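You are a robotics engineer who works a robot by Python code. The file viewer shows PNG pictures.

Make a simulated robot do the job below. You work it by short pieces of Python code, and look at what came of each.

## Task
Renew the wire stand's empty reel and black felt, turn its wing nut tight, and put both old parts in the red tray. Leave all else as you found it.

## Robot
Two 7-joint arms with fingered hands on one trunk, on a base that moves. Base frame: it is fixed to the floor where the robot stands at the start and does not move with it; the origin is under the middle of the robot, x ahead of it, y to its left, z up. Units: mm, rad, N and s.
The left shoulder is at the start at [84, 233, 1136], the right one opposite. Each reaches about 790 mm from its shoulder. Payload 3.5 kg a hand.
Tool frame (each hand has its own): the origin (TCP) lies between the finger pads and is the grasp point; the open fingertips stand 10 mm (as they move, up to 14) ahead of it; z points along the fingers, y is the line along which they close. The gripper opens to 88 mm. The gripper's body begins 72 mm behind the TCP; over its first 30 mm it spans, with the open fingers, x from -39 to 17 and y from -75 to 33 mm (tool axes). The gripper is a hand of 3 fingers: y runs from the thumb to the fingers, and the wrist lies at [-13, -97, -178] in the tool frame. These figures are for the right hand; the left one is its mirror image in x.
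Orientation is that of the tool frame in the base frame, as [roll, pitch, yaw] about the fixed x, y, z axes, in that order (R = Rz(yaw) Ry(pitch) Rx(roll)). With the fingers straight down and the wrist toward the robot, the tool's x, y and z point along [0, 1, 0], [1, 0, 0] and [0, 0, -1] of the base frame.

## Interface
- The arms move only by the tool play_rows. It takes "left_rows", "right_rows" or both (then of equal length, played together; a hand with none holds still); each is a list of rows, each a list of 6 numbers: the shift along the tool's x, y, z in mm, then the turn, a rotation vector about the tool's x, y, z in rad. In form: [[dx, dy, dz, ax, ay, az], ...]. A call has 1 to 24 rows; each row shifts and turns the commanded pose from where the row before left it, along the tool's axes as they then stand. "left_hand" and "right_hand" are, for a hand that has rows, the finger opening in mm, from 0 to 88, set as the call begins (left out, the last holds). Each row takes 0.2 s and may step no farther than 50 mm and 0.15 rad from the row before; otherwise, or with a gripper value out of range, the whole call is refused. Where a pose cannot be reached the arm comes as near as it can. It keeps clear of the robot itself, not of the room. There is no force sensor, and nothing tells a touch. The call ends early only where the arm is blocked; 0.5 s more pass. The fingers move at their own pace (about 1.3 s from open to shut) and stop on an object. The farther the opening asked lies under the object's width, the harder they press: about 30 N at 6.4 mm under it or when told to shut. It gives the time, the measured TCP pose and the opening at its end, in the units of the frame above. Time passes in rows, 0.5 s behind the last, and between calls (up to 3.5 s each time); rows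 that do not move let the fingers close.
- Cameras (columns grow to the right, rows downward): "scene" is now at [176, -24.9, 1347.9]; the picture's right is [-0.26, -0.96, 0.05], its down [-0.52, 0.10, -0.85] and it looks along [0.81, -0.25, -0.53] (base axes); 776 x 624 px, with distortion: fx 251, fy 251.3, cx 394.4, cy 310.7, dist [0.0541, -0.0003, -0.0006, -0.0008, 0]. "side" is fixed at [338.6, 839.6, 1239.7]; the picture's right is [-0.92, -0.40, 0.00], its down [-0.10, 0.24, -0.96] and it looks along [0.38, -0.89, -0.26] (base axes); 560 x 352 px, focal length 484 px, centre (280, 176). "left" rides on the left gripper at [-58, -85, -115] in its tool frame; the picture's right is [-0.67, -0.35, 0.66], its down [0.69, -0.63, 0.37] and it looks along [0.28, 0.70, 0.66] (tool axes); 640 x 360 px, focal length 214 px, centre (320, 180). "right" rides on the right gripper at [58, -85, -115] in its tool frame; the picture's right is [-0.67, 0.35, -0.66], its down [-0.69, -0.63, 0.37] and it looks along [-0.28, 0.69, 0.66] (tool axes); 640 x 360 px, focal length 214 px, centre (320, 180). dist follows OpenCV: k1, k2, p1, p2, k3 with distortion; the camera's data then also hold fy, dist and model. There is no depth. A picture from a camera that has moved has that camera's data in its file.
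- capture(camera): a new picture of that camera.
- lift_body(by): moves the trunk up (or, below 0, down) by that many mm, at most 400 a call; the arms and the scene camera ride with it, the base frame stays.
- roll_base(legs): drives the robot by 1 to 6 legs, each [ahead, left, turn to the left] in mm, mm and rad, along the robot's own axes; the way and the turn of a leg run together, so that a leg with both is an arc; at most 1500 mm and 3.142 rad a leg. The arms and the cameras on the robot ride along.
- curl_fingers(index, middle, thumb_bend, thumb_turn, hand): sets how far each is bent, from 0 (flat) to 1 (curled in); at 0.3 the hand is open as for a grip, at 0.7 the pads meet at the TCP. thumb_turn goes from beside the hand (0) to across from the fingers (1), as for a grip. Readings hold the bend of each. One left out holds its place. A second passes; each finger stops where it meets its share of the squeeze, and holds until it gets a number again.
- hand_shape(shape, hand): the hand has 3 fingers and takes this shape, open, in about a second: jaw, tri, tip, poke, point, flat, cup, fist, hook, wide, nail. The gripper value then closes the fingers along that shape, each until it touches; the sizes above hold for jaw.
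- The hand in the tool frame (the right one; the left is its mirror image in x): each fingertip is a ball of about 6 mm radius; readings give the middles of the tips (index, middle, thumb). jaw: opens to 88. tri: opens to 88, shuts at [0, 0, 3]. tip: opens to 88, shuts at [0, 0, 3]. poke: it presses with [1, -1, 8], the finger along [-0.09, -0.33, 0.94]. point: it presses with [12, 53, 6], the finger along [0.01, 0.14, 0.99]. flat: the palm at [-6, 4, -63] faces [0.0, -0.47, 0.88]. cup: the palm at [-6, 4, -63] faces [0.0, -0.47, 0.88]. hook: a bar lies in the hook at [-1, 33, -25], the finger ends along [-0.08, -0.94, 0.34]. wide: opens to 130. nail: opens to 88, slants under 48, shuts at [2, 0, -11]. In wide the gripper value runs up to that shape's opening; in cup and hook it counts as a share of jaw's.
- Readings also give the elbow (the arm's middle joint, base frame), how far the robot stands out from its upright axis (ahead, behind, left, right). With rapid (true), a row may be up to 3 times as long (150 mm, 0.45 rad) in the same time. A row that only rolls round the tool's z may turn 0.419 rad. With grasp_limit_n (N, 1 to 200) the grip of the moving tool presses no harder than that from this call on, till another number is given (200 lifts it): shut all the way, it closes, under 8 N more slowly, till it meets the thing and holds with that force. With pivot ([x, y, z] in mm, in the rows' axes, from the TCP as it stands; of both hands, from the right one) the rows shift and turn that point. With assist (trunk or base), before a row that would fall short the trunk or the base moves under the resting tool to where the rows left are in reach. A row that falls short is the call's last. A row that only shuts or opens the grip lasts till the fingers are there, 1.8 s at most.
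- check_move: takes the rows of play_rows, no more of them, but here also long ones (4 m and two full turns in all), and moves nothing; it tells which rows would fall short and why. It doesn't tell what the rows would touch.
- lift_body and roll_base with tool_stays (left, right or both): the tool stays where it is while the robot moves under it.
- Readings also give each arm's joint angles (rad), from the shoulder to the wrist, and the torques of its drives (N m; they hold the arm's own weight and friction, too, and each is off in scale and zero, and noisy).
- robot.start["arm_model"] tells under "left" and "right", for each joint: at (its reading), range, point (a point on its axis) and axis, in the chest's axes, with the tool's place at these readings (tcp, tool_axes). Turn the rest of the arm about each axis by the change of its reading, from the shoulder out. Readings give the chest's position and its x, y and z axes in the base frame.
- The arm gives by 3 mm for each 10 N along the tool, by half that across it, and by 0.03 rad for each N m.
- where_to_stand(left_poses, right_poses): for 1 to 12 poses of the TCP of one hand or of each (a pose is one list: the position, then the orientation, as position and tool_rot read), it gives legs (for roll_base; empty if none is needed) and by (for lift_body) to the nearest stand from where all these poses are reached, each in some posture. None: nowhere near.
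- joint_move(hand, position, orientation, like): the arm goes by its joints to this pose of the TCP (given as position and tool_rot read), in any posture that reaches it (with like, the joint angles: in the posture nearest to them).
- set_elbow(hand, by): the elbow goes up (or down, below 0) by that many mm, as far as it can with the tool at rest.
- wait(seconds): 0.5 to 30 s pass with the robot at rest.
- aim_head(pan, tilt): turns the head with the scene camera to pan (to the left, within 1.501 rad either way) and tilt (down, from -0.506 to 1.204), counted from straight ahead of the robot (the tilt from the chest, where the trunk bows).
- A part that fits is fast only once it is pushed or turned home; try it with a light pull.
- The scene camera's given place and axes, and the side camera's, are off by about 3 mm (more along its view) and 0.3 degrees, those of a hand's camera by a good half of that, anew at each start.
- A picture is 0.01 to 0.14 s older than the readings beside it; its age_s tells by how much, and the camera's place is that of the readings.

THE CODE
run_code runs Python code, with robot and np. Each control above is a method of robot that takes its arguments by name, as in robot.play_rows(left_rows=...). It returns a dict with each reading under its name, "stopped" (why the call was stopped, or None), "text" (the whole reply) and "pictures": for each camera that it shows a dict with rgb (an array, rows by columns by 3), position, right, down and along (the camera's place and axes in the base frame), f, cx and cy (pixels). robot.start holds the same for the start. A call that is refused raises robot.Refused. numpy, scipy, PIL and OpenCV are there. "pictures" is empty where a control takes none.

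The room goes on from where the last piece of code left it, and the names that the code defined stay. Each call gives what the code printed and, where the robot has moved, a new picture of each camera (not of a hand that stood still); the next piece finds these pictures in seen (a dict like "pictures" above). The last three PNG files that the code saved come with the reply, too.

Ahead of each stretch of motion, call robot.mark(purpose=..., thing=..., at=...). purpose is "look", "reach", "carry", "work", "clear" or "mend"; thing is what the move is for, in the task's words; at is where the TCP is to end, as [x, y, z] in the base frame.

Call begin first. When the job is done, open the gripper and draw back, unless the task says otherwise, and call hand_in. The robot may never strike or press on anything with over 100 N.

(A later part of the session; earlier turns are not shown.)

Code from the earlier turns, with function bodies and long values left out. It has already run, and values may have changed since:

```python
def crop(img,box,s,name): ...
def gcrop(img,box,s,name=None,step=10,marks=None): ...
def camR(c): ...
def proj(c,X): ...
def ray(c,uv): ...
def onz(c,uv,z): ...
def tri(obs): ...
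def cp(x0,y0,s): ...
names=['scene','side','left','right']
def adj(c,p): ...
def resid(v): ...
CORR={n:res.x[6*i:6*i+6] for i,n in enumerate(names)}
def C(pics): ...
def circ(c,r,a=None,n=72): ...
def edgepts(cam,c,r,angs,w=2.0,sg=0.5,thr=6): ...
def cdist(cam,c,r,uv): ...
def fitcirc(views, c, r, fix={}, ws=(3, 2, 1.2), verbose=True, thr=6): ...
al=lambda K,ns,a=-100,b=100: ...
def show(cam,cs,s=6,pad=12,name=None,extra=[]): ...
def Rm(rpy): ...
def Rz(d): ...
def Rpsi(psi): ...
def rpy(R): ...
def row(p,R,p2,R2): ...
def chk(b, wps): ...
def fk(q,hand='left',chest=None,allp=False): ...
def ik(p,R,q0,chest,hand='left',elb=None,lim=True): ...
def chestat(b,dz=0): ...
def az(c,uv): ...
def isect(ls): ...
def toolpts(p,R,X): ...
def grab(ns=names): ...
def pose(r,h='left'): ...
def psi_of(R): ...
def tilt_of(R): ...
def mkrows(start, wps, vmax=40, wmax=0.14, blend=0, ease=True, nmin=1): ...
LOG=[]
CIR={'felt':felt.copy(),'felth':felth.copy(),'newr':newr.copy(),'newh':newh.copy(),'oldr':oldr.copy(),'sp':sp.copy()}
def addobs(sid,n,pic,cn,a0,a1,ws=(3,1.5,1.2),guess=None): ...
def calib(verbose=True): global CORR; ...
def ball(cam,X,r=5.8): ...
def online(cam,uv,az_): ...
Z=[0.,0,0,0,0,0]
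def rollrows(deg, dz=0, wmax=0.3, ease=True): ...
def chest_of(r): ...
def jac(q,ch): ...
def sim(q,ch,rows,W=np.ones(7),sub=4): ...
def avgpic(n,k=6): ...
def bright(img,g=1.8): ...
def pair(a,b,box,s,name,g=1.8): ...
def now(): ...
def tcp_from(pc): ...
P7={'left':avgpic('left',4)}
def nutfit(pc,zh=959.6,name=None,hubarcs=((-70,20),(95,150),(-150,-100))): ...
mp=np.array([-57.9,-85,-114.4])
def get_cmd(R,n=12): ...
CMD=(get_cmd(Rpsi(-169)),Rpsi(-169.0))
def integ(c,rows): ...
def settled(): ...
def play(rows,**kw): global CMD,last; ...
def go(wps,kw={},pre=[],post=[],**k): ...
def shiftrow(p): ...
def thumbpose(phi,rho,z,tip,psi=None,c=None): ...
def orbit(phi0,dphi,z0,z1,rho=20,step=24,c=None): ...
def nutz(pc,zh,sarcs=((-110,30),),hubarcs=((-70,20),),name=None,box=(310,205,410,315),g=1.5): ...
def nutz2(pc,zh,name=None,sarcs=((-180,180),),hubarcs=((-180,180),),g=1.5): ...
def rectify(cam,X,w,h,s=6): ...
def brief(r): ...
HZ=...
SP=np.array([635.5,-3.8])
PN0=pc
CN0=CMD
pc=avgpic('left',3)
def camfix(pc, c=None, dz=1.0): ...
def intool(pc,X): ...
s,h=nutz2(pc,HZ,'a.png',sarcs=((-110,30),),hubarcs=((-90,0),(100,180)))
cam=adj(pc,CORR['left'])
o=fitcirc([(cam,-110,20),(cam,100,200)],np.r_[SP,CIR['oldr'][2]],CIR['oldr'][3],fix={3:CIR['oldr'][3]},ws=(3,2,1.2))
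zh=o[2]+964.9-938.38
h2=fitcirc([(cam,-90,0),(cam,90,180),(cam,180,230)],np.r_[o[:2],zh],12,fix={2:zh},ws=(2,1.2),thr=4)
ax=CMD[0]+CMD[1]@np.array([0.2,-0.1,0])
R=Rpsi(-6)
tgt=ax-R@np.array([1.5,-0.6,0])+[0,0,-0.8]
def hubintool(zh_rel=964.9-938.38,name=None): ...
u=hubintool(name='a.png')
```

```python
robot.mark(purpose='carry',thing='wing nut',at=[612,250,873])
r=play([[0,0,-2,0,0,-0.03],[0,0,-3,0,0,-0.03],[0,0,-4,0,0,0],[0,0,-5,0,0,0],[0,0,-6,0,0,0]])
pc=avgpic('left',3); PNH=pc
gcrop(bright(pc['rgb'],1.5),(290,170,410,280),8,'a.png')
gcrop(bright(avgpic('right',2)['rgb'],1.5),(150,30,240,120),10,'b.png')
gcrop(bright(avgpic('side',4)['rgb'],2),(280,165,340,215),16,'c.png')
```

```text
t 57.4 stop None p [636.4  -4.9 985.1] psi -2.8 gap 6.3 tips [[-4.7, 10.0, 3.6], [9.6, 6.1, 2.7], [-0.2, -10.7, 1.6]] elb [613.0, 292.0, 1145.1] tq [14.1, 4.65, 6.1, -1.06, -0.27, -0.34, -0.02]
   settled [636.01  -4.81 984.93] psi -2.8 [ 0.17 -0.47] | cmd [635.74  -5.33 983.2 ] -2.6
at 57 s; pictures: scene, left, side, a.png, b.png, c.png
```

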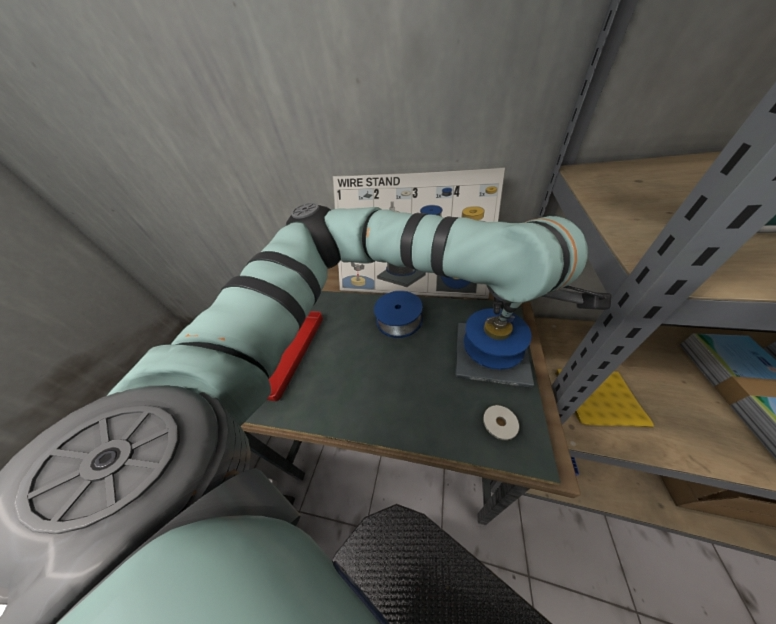

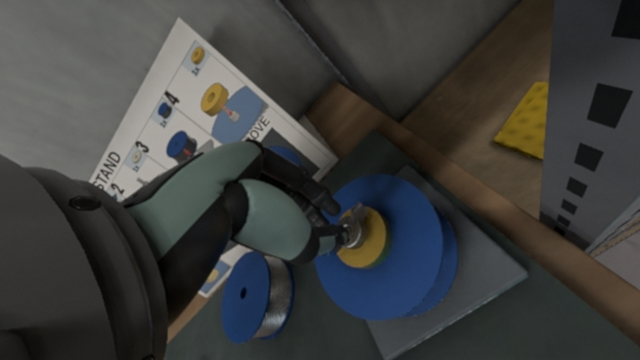

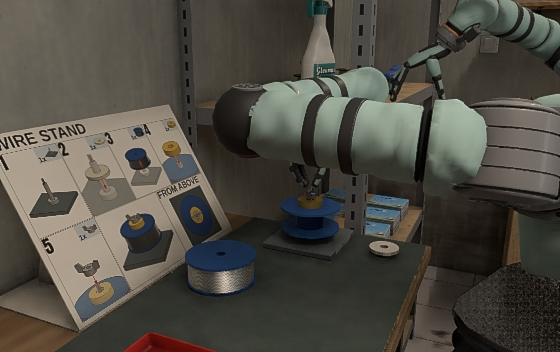

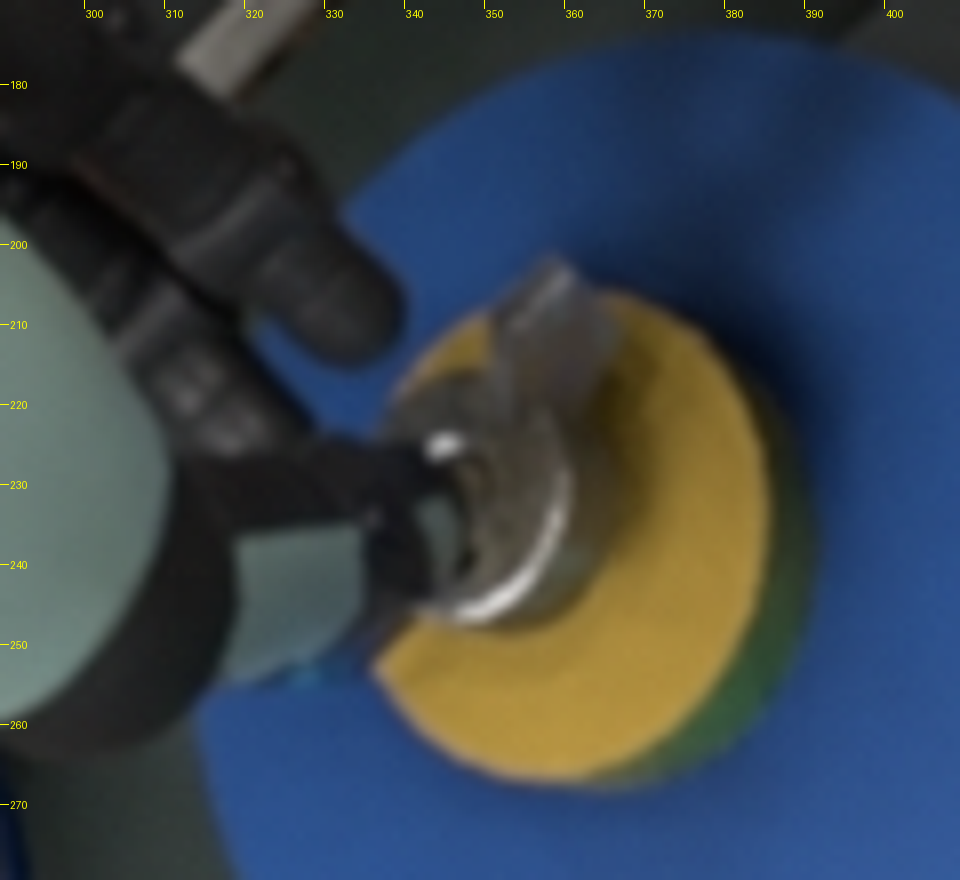

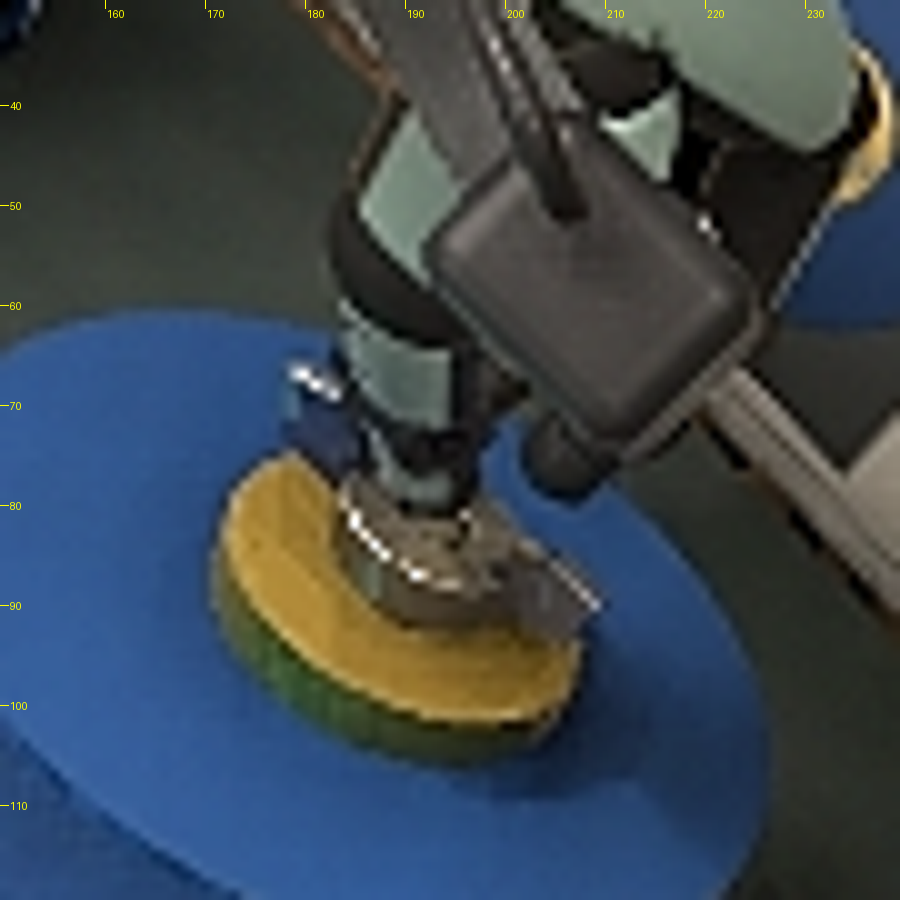

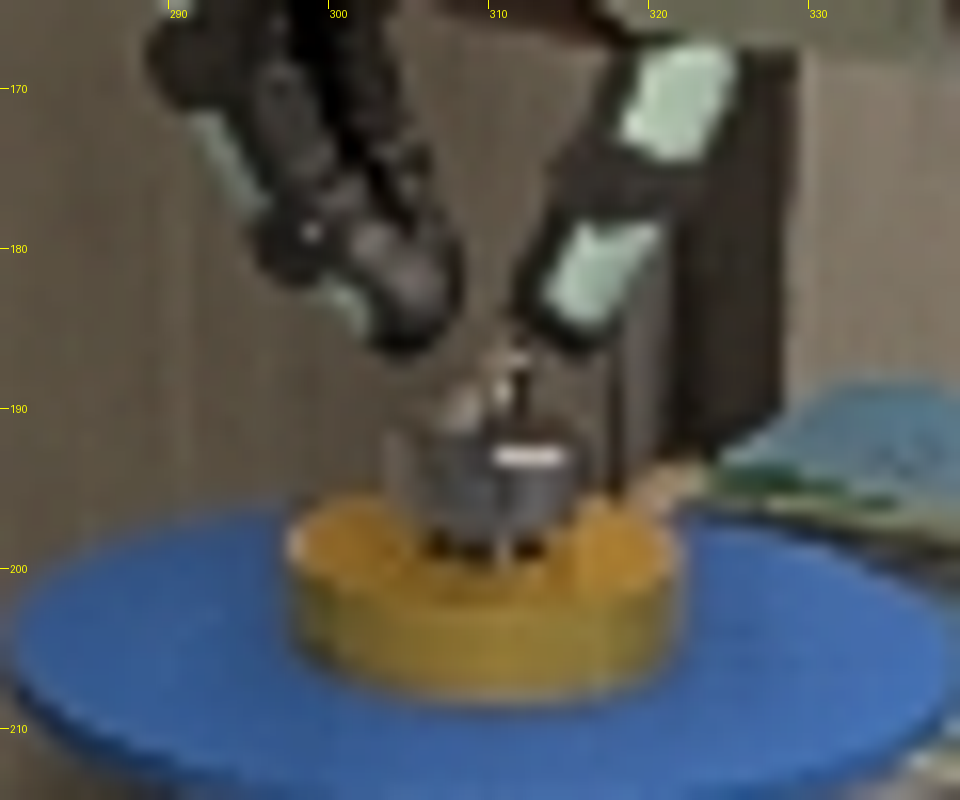

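```python
def reelintool(pc,guess,z=None,r=57.83,arcs=((-110,20),(100,200))):
    cam=adj(pc,CORR['left']); z=CIR['oldr'][2] if z is None else z
    o=fitcirc([(cam,a,b) for a,b in arcs],np.r_[guess,z],r,fix={3:r},ws=(4,2,1.2),verbose=False); return intool(pc,o[:3])
u=reelintool(P7['left'],[635.7,-4.8]); print('P7',u,np.array([636.06,-3.44,961.94])+Rpsi(-169)@u)
u=reelintool(PN0,[635,-3.6]); print('PN0',u,CN0[0]+CN0[1]@u)
u=reelintool(PNH,[635.5,-4]); print('now',u,CMD[0]+CMD[1]@u)
AX169=(np.array([636.06,-3.44,961.94])+Rpsi(-169)@reelintool(P7['left'],[635.7,-4.8]))
R=Rpsi(-165); tgt=AX169-R@np.array([1.5,-0.8,26.0]); print(tgt)
def rollto(p,psi,wmax=0.38,start=None,zprof=None):
    c=CMD if start is None else start; d=psi-psi_of(c[1]); n=int(np.ceil(abs(np.radians(d))/wmax+1)); v=np.ones(n); v[0]=v[-1]=.5; s=np.cumsum(v)/v.sum()
    rows=[];cur=c
    for t in s:
        q=c[0]+(np.array(p)-c[0])*t; Rn=Rz(d*t)@c[1]; rw=[float(x) for x in row(cur[0],cur[1],q,Rn)]; rw[3]=rw[4]=0.; rows.append(rw); cur=(q,Rn)
    return rows
rows=rollto(tgt,-165); print(robot.check_move(left_rows=rows)['text'].split('\n')[0])
robot.mark(purpose='mend',thing='wing nut',at=[float(x) for x in tgt])
r=play([Z]+rows,left_hand=54)
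u=hubintool(964.5-938.38,name='a.png')
```

```text
P7 [ 1.25 -0.38 24.6 ] [636.67  -4.59 937.34]
PN0 [-0.6  -0.14 29.92] [635.11  -4.28 935.88]
now [ 1.49 -1.04 46.6 ] [634.76  -3.79 936.6 ]
[635.51  -3.35 963.34]
every row is in reach
Traceback (most recent call last):
  File "code45", line 18, in <module>
    r=play([Z]+rows,left_hand=54)
  File "code31", line 21, in play
    r=robot.play_rows(left_rows=part,**kw); last=r; LOG.append({k:v for k,v in r.items() if k!='pictures'}); CMD=integ(CMD,part)
Refused: row 3 steps farther than a row can; nothing moved
at 57 s; pictures: scene, side
```

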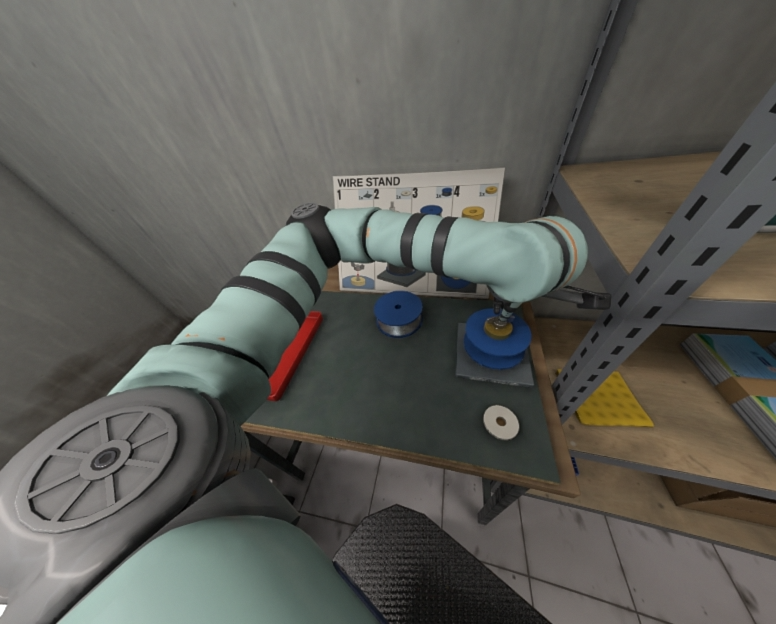

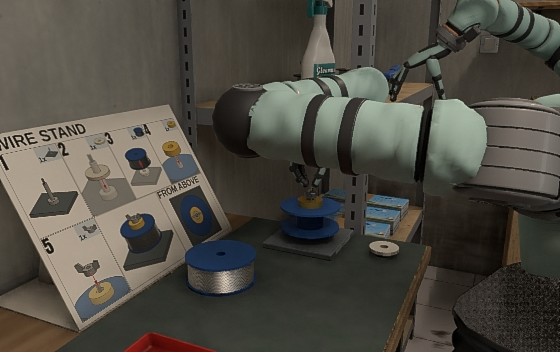

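```python
def rollto(p,psi,wmax=0.38,start=None,n0=2):
    c=CMD if start is None else start; d=np.radians(psi-psi_of(c[1])); sg=np.sign(d); rows=[];cur=c
    for i in range(n0):
        q=c[0]+(np.array(p)-c[0])*(i+1)/n0; Rn=Rz(np.degrees(sg*0.14*(i+1)))@c[1]; rows.append([float(x) for x in row(cur[0],cur[1],q,Rn)]); cur=(q,Rn)
    rest=d-sg*0.14*n0; n=int(np.ceil(abs(rest)/wmax+0.5)); v=np.ones(n); v[-1]=.5; v/=v.sum()
    return rows+[[0.,0.,0.,0.,0.,float(-rest*x)] for x in v]
r=play([Z]+rollto(tgt,-165),left_hand=54,grasp_limit_n=10)
u=hubintool(964.5-938.38,name='a.png')
```

```text
t 60.9 stop None p [635.4  -3.3 963.9] psi -165.3 gap 54.8 tips [[-4.6, 32.7, 4.4], [9.3, 32.9, 2.7], [-0.4, -34.2, 3.3]] elb [605.6, 263.8, 1074.7] tq [17.02, 5.66, 5.18, 1.1, 0.32, 0.2, 0.03]
   settled [635.94  -3.64 965.77] psi -165.2 [-0.26 -0.19] | cmd [635.51  -3.35 963.34] -165.0
reel in tool [-0.65  0.43 26.65]
at 61 s; pictures: scene, left, side, a.png
```

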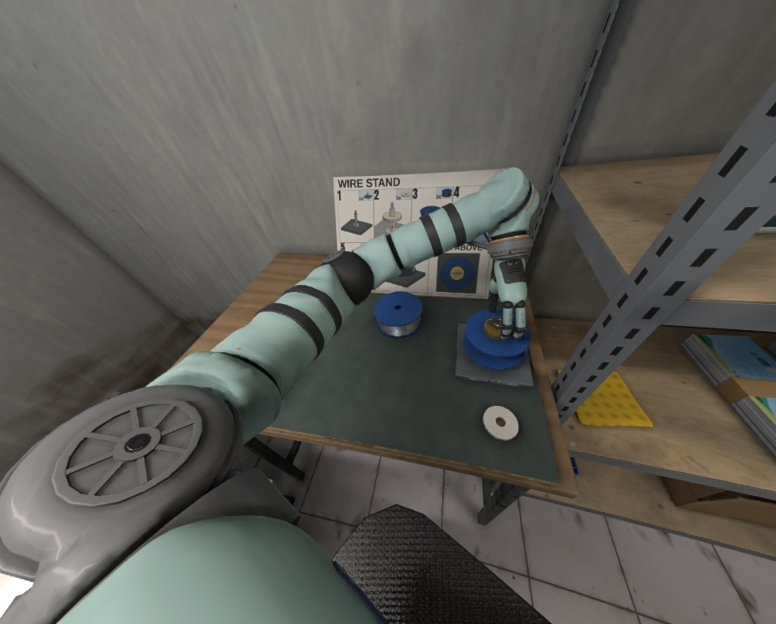

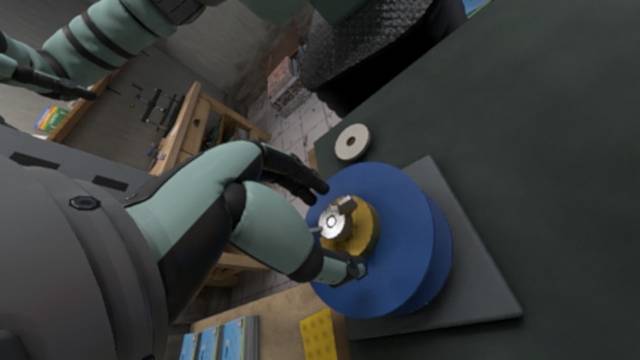

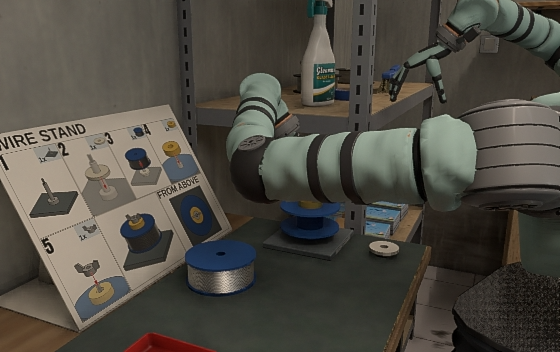

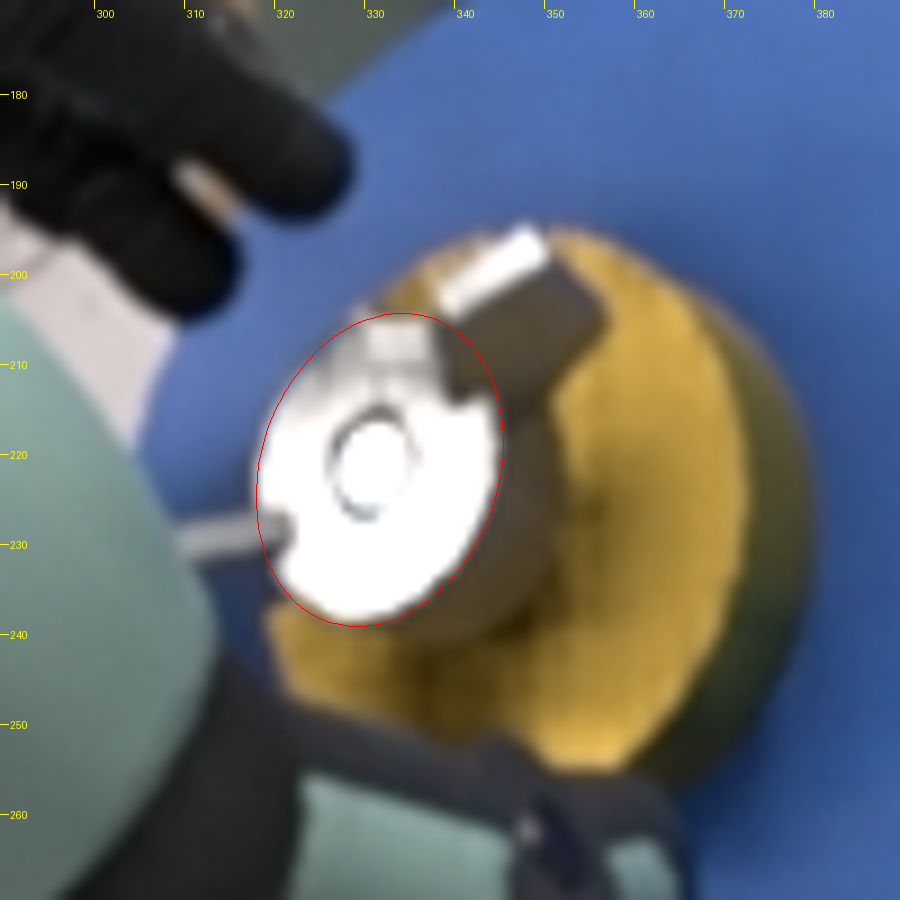

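```python
r=play([[-2.1,1.2,0.7,0,0,0]])
u=hubintool(964.5-938.38)
def twist(deg,piv,shift=(0,0,0),wmax=0.145,start=None):
    c=CMD if start is None else start; piv=np.array(piv,float); A=c[0]+c[1]@piv
    n=int(np.ceil(abs(np.radians(deg))/wmax+1)); v=np.ones(n); v[0]=v[-1]=.5; s=np.cumsum(v)/v.sum(); rows=[];cur=c
    for t in s:
        Rn=Rz(deg*t)@c[1]; q=A+np.array(shift)*t-Rn@piv; rows.append([float(x) for x in row(cur[0],cur[1],q,Rn)]); cur=(q,Rn)
    return rows
if abs(u[0]-1.5)<1.2:
    r=play([Z],left_hand=0,grasp_limit_n=10)
    hubintool(964.5-938.38,name='a.png')
    robot.mark(purpose='work',thing='wing nut',at=[635.5,-4,968])
    r=play(twist(160,[1.5,-0.8,0],(0,-0.8,1.5))+[[0,0,-2,0,0,0],[0,0,-2,0,0,0]])
    hubintool(970-938.38,name='b.png')
    gcrop(bright(avgpic('side',4)['rgb'],2),(280,165,340,215),16,'c.png')
```

```text
t 61.4 stop None p [634.7  -1.3 964. ] psi -165.2 gap 54.8 tips [[-4.6, 32.7, 4.4], [9.3, 32.9, 2.7], [-0.4, -34.2, 3.3]] elb [606.8, 266.7, 1075.9] tq [16.36, 5.87, 5.53, 0.91, 0.34, 0.21, 0.03]
   settled [634.06  -2.33 964.1 ] psi -165.2 [-0.    0.01] | cmd [633.81  -1.63 962.64] -165.0
reel in tool [ 1.25  0.45 26.44]
t 63.5 stop None p [634.   -0.1 963.6] psi -165.1 gap 15.3 tips [[-5.3, 11.8, 4.1], [8.9, 13.0, 3.5], [-0.1, -16.0, 2.0]] elb [609.0, 266.7, 1076.6] tq [17.29, 5.3, 6.24, 1.0, 0.39, 0.27, -0.02]
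   settled [633.47  -0.88 965.13] psi -165.0 [-0.1  -0.09] | cmd [633.81  -1.63 962.64] -165.0
reel in tool [ 2.57 -0.53 26.03]
t 68.6 stop None p [637.6  -3.6 971.3] psi -5.3 gap 8.7 tips [[-3.8, 1.9, 1.4], [8.6, 12.4, 3.0], [6.1, -8.5, 1.3]] elb [613.8, 296.2, 1134.9] tq [13.89, 2.43, 5.62, -0.34, -0.04, 0.35, 0.14]
   settled [636.24  -4.1  971.86] psi -5.2 [ 0.46 -0.32] | cmd [635.64  -5.24 968.14] -5.0
reel in tool [ 2.94  0.09 38.82]
at 69 s; pictures: scene, left, side, a.png, b.png, c.png
```

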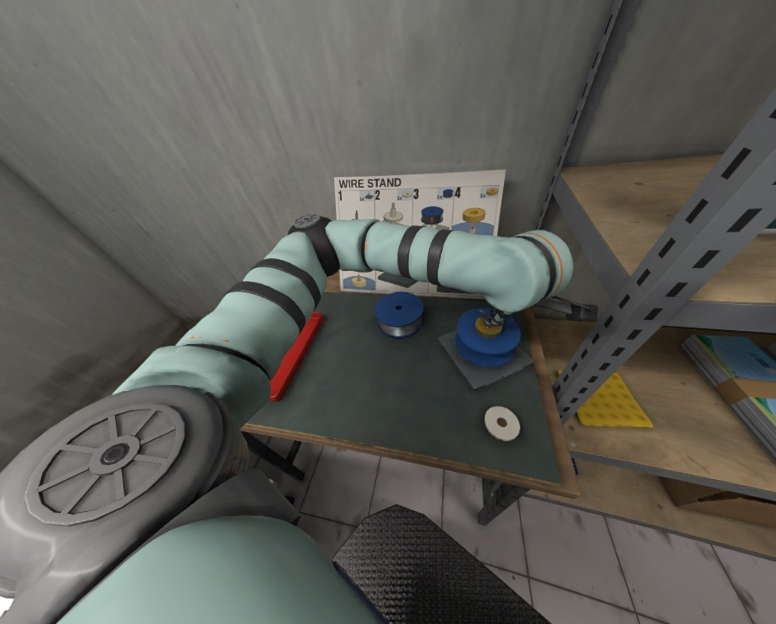

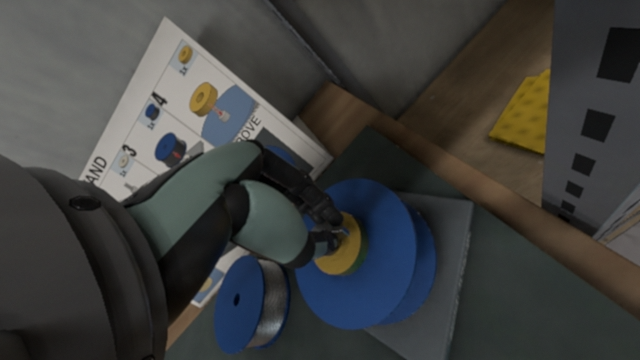

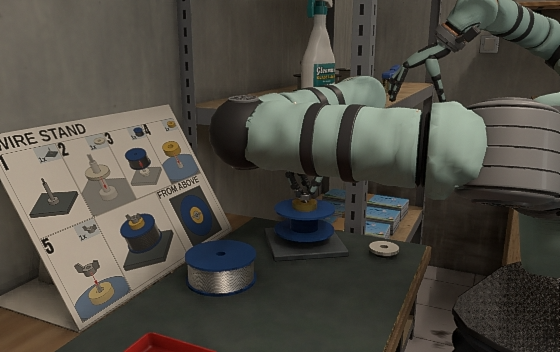

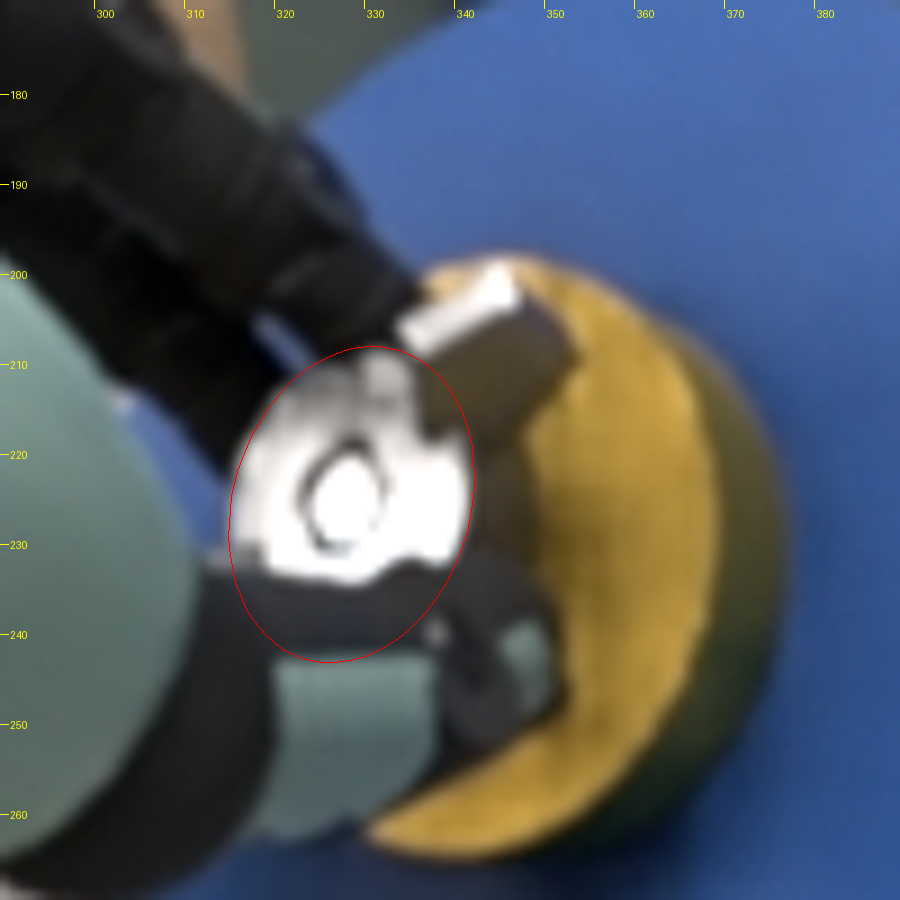

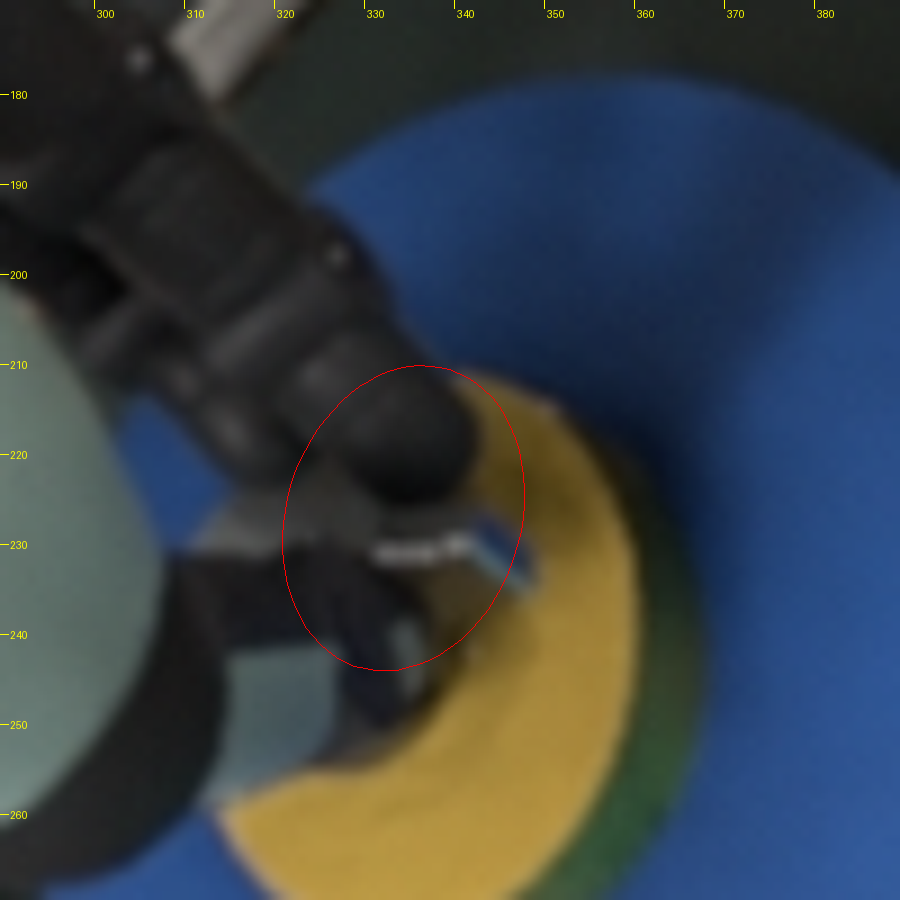

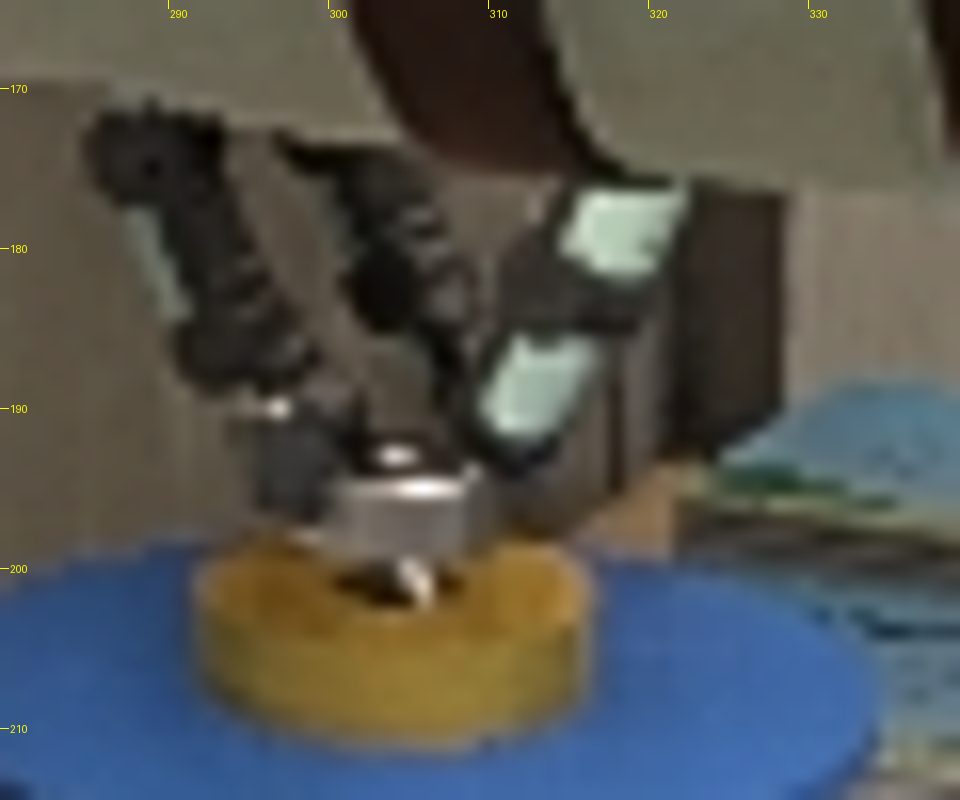

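```python
PA={n:avgpic(n,3) for n in names}; KA=C(PA)
for n in ('scene','side','right'):
    print(n); fitcirc([(KA[n],70,290)],[646,8,938.4],57.83,fix={2:938.38,3:57.83},ws=(5,3,2,1.2))
    fitcirc([(KA[n],-110,110)],CIR['felt'][:3],27.17,fix={2:CIR['felt'][2]})
gcrop(bright(PA['right']['rgb'],1.5),(90,10,250,170),7,'a.png')
gcrop(bright(PA['scene']['rgb'],1.5),(425,290,555,400),9,'b.png')
gcrop(bright(PA['side']['rgb'],2),(255,170,365,270),10,'c.png')
for L_ in LOG[-3:]: print(L_['left_joint torques'],L_['robot x, y, heading'])
```

```text
scene
[637.23  13.78 938.38  57.83] n 55 med 0.1
[486.85  -5.5  876.71  27.05] n 55 med 0.06
side
[634.62  25.11 938.38  57.83] n 49 med 0.33
[487.05  -3.81 876.71  27.14] n 55 med 0.1
right
[637.67  12.61 938.38  57.83] n 52 med 0.14
[486.86  -6.48 876.71  26.87] n 55 med 0.12
[16.36, 5.87, 5.53, 0.91, 0.34, 0.21, 0.03] [139.5, 115.4, -0.415]
[17.29, 5.3, 6.24, 1.0, 0.39, 0.27, -0.02] [139.5, 115.4, -0.415]
[13.89, 2.43, 5.62, -0.34, -0.04, 0.35, 0.14] [139.5, 115.3, -0.415]
at 69 s; pictures: a.png, b.png, c.png
```

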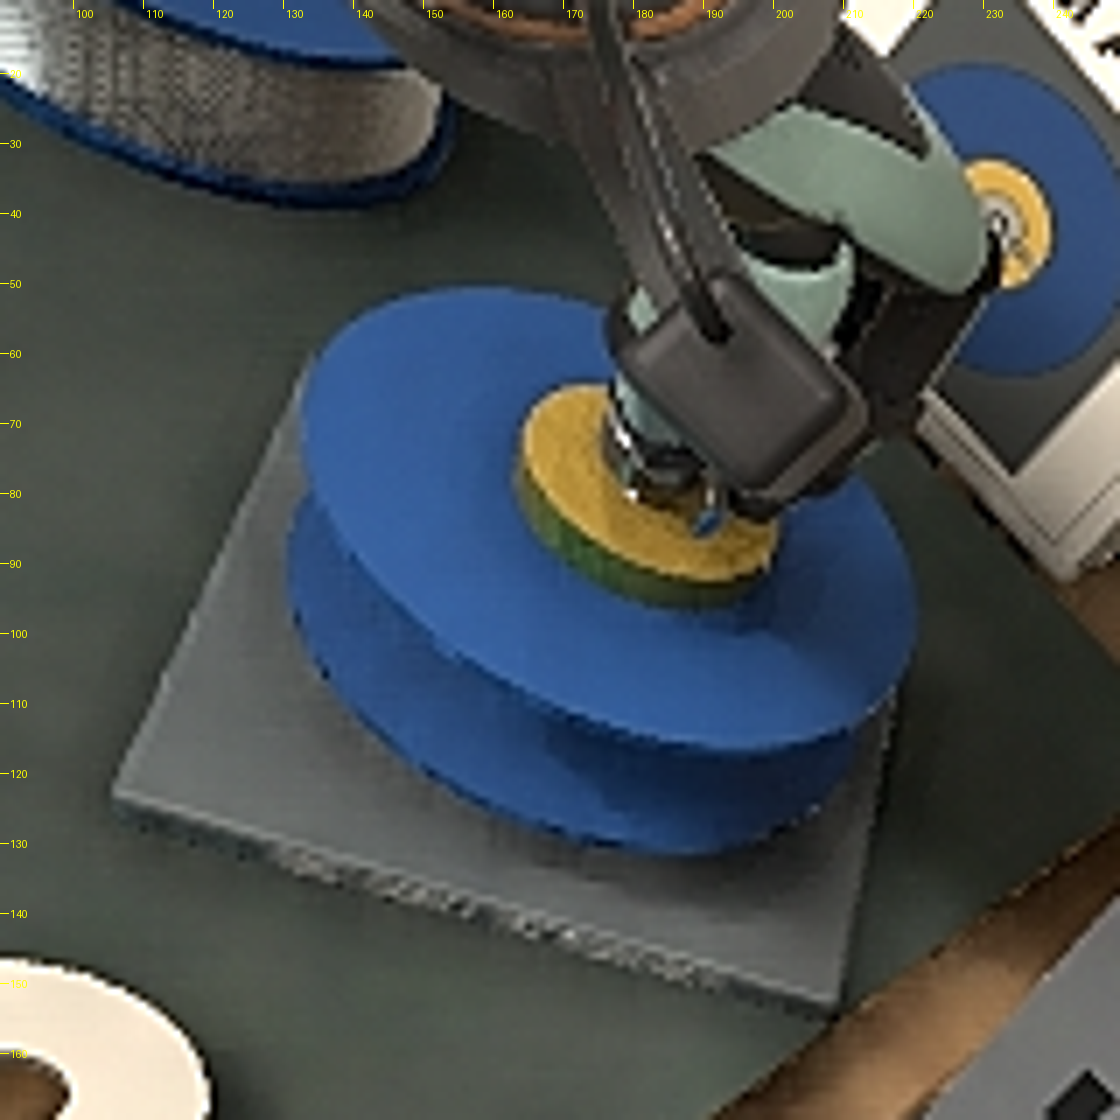

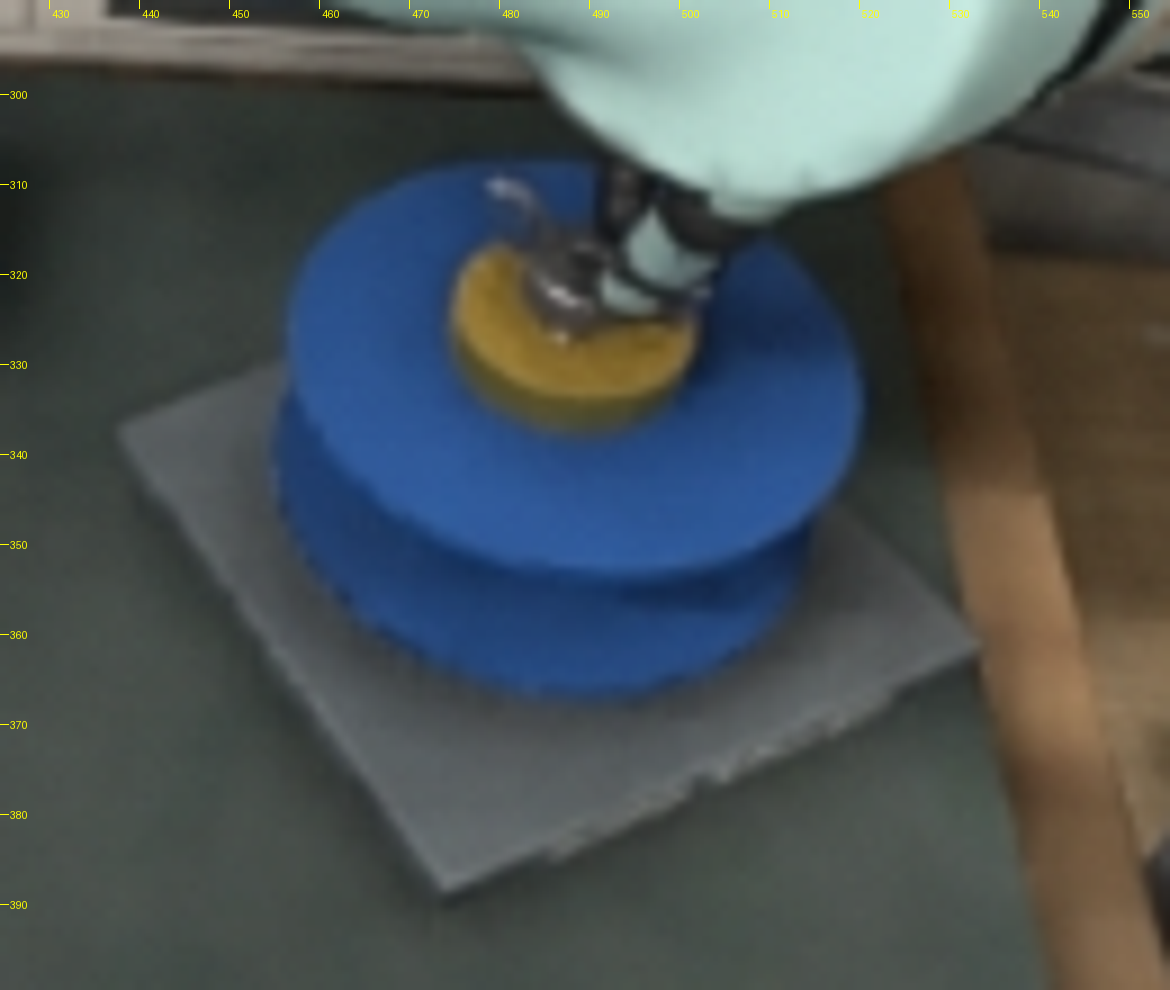

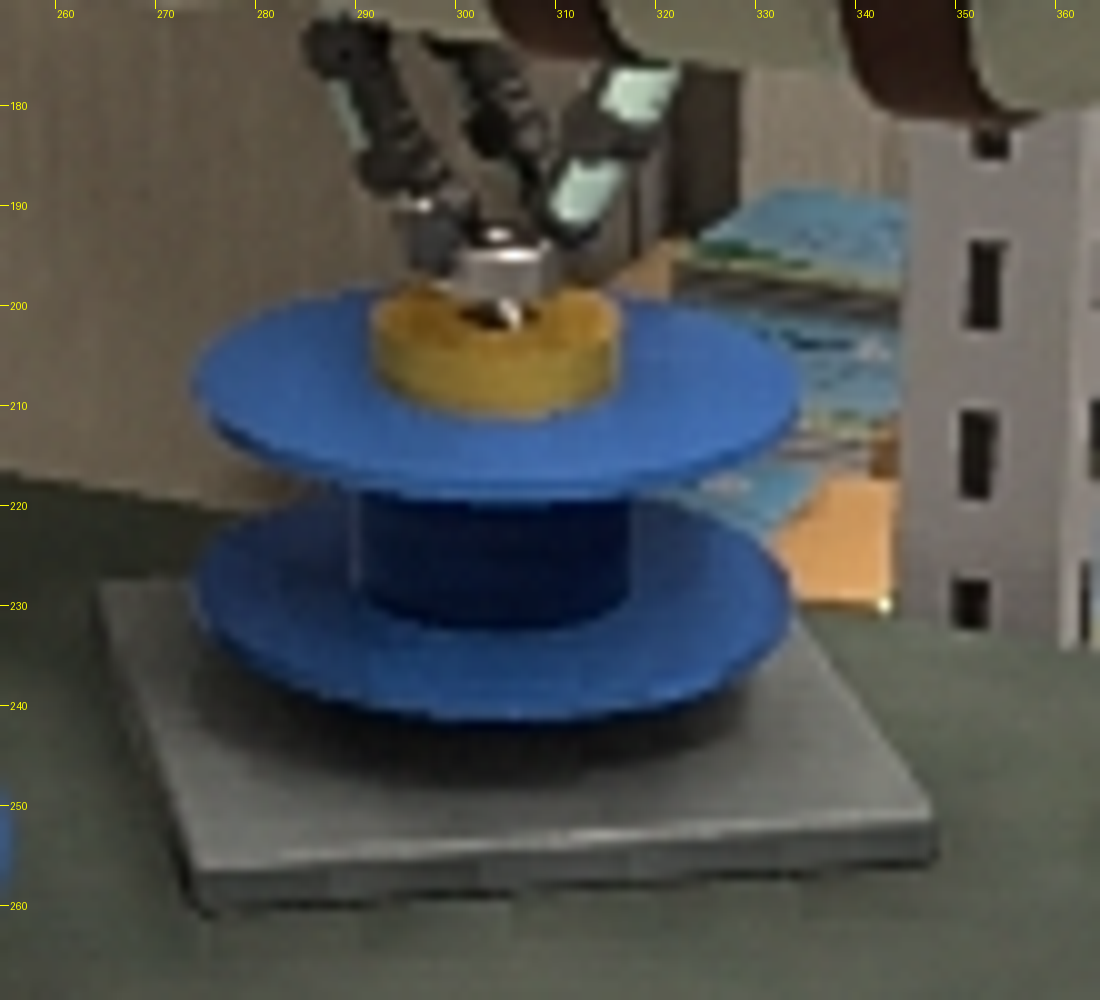

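```python
robot.mark(purpose='mend',thing='wing nut',at=[655,12,988])
r=go([([638,2,986],Rpsi(-5)),([655,12,988],Rpsi(-5))],pre=[Z],kw=dict(left_hand=70,grasp_limit_n=200),vmax=14,blend=0.5)
PA={n:avgpic(n,3) for n in names}; KA=C(PA)
pc=PA['left'];cam=KA['left']
o=fitcirc([(cam,-110,20),(cam,100,200)],[637.4,15,938.4],57.83,fix={3:57.83},ws=(7,4,2,1.2)); u=intool(pc,o[:3]); print('axis in cmd',CMD[0]+CMD[1]@u)
for n in ('scene','right'):
    print(n); fitcirc([(KA[n],70,290)],[637.4,14,938.4],57.83,fix={2:938.38,3:57.83},ws=(5,3,2,1.2))
    fitcirc([(KA[n],-110,110)],CIR['felt'][:3],27.17,fix={2:CIR['felt'][2]})
gcrop(bright(pc['rgb'],1.5),(310,190,440,310),8,'a.png',marks=[proj(cam,circ(np.r_[o[:2],o[2]+26.5],12.2)),proj(cam,circ(np.r_[o[:2],o[2]+11.56],24.2))])
gcrop(bright(PA['side']['rgb'],2),(275,170,335,220),16,'b.png')
gcrop(bright(PA['right']['rgb'],1.5),(145,40,215,105),14,'c.png')
```

```text
5 rows
t 71.3 stop None p [655.2  14.2 990. ] psi -5.3 gap 70.9 tips [[-4.7, 41.4, 3.4], [8.9, 41.3, 4.4], [0.5, -41.7, 2.7]] elb [616.4, 319.1, 1136.8] tq [13.87, 4.23, 6.03, -1.07, -0.32, -0.31, 0.01]
   settled [654.96  14.18 990.18] psi -5.4 [ 0.15 -0.29] | cmd [655.  12. 988.] -5.0
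[639.98  15.5  937.6   57.83] n 56 med 0.09
axis in cmd [639.87  13.49 935.46]
scene
[637.52  15.57 938.38  57.83] n 55 med 0.11
[487.17  -3.92 876.71  27.08] n 55 med 0.06
right
[637.94  14.7  938.38  57.83] n 53 med 0.19
[487.02  -4.74 876.71  26.91] n 55 med 0.1
at 71 s; pictures: scene, left, side, a.png, b.png, c.png
```

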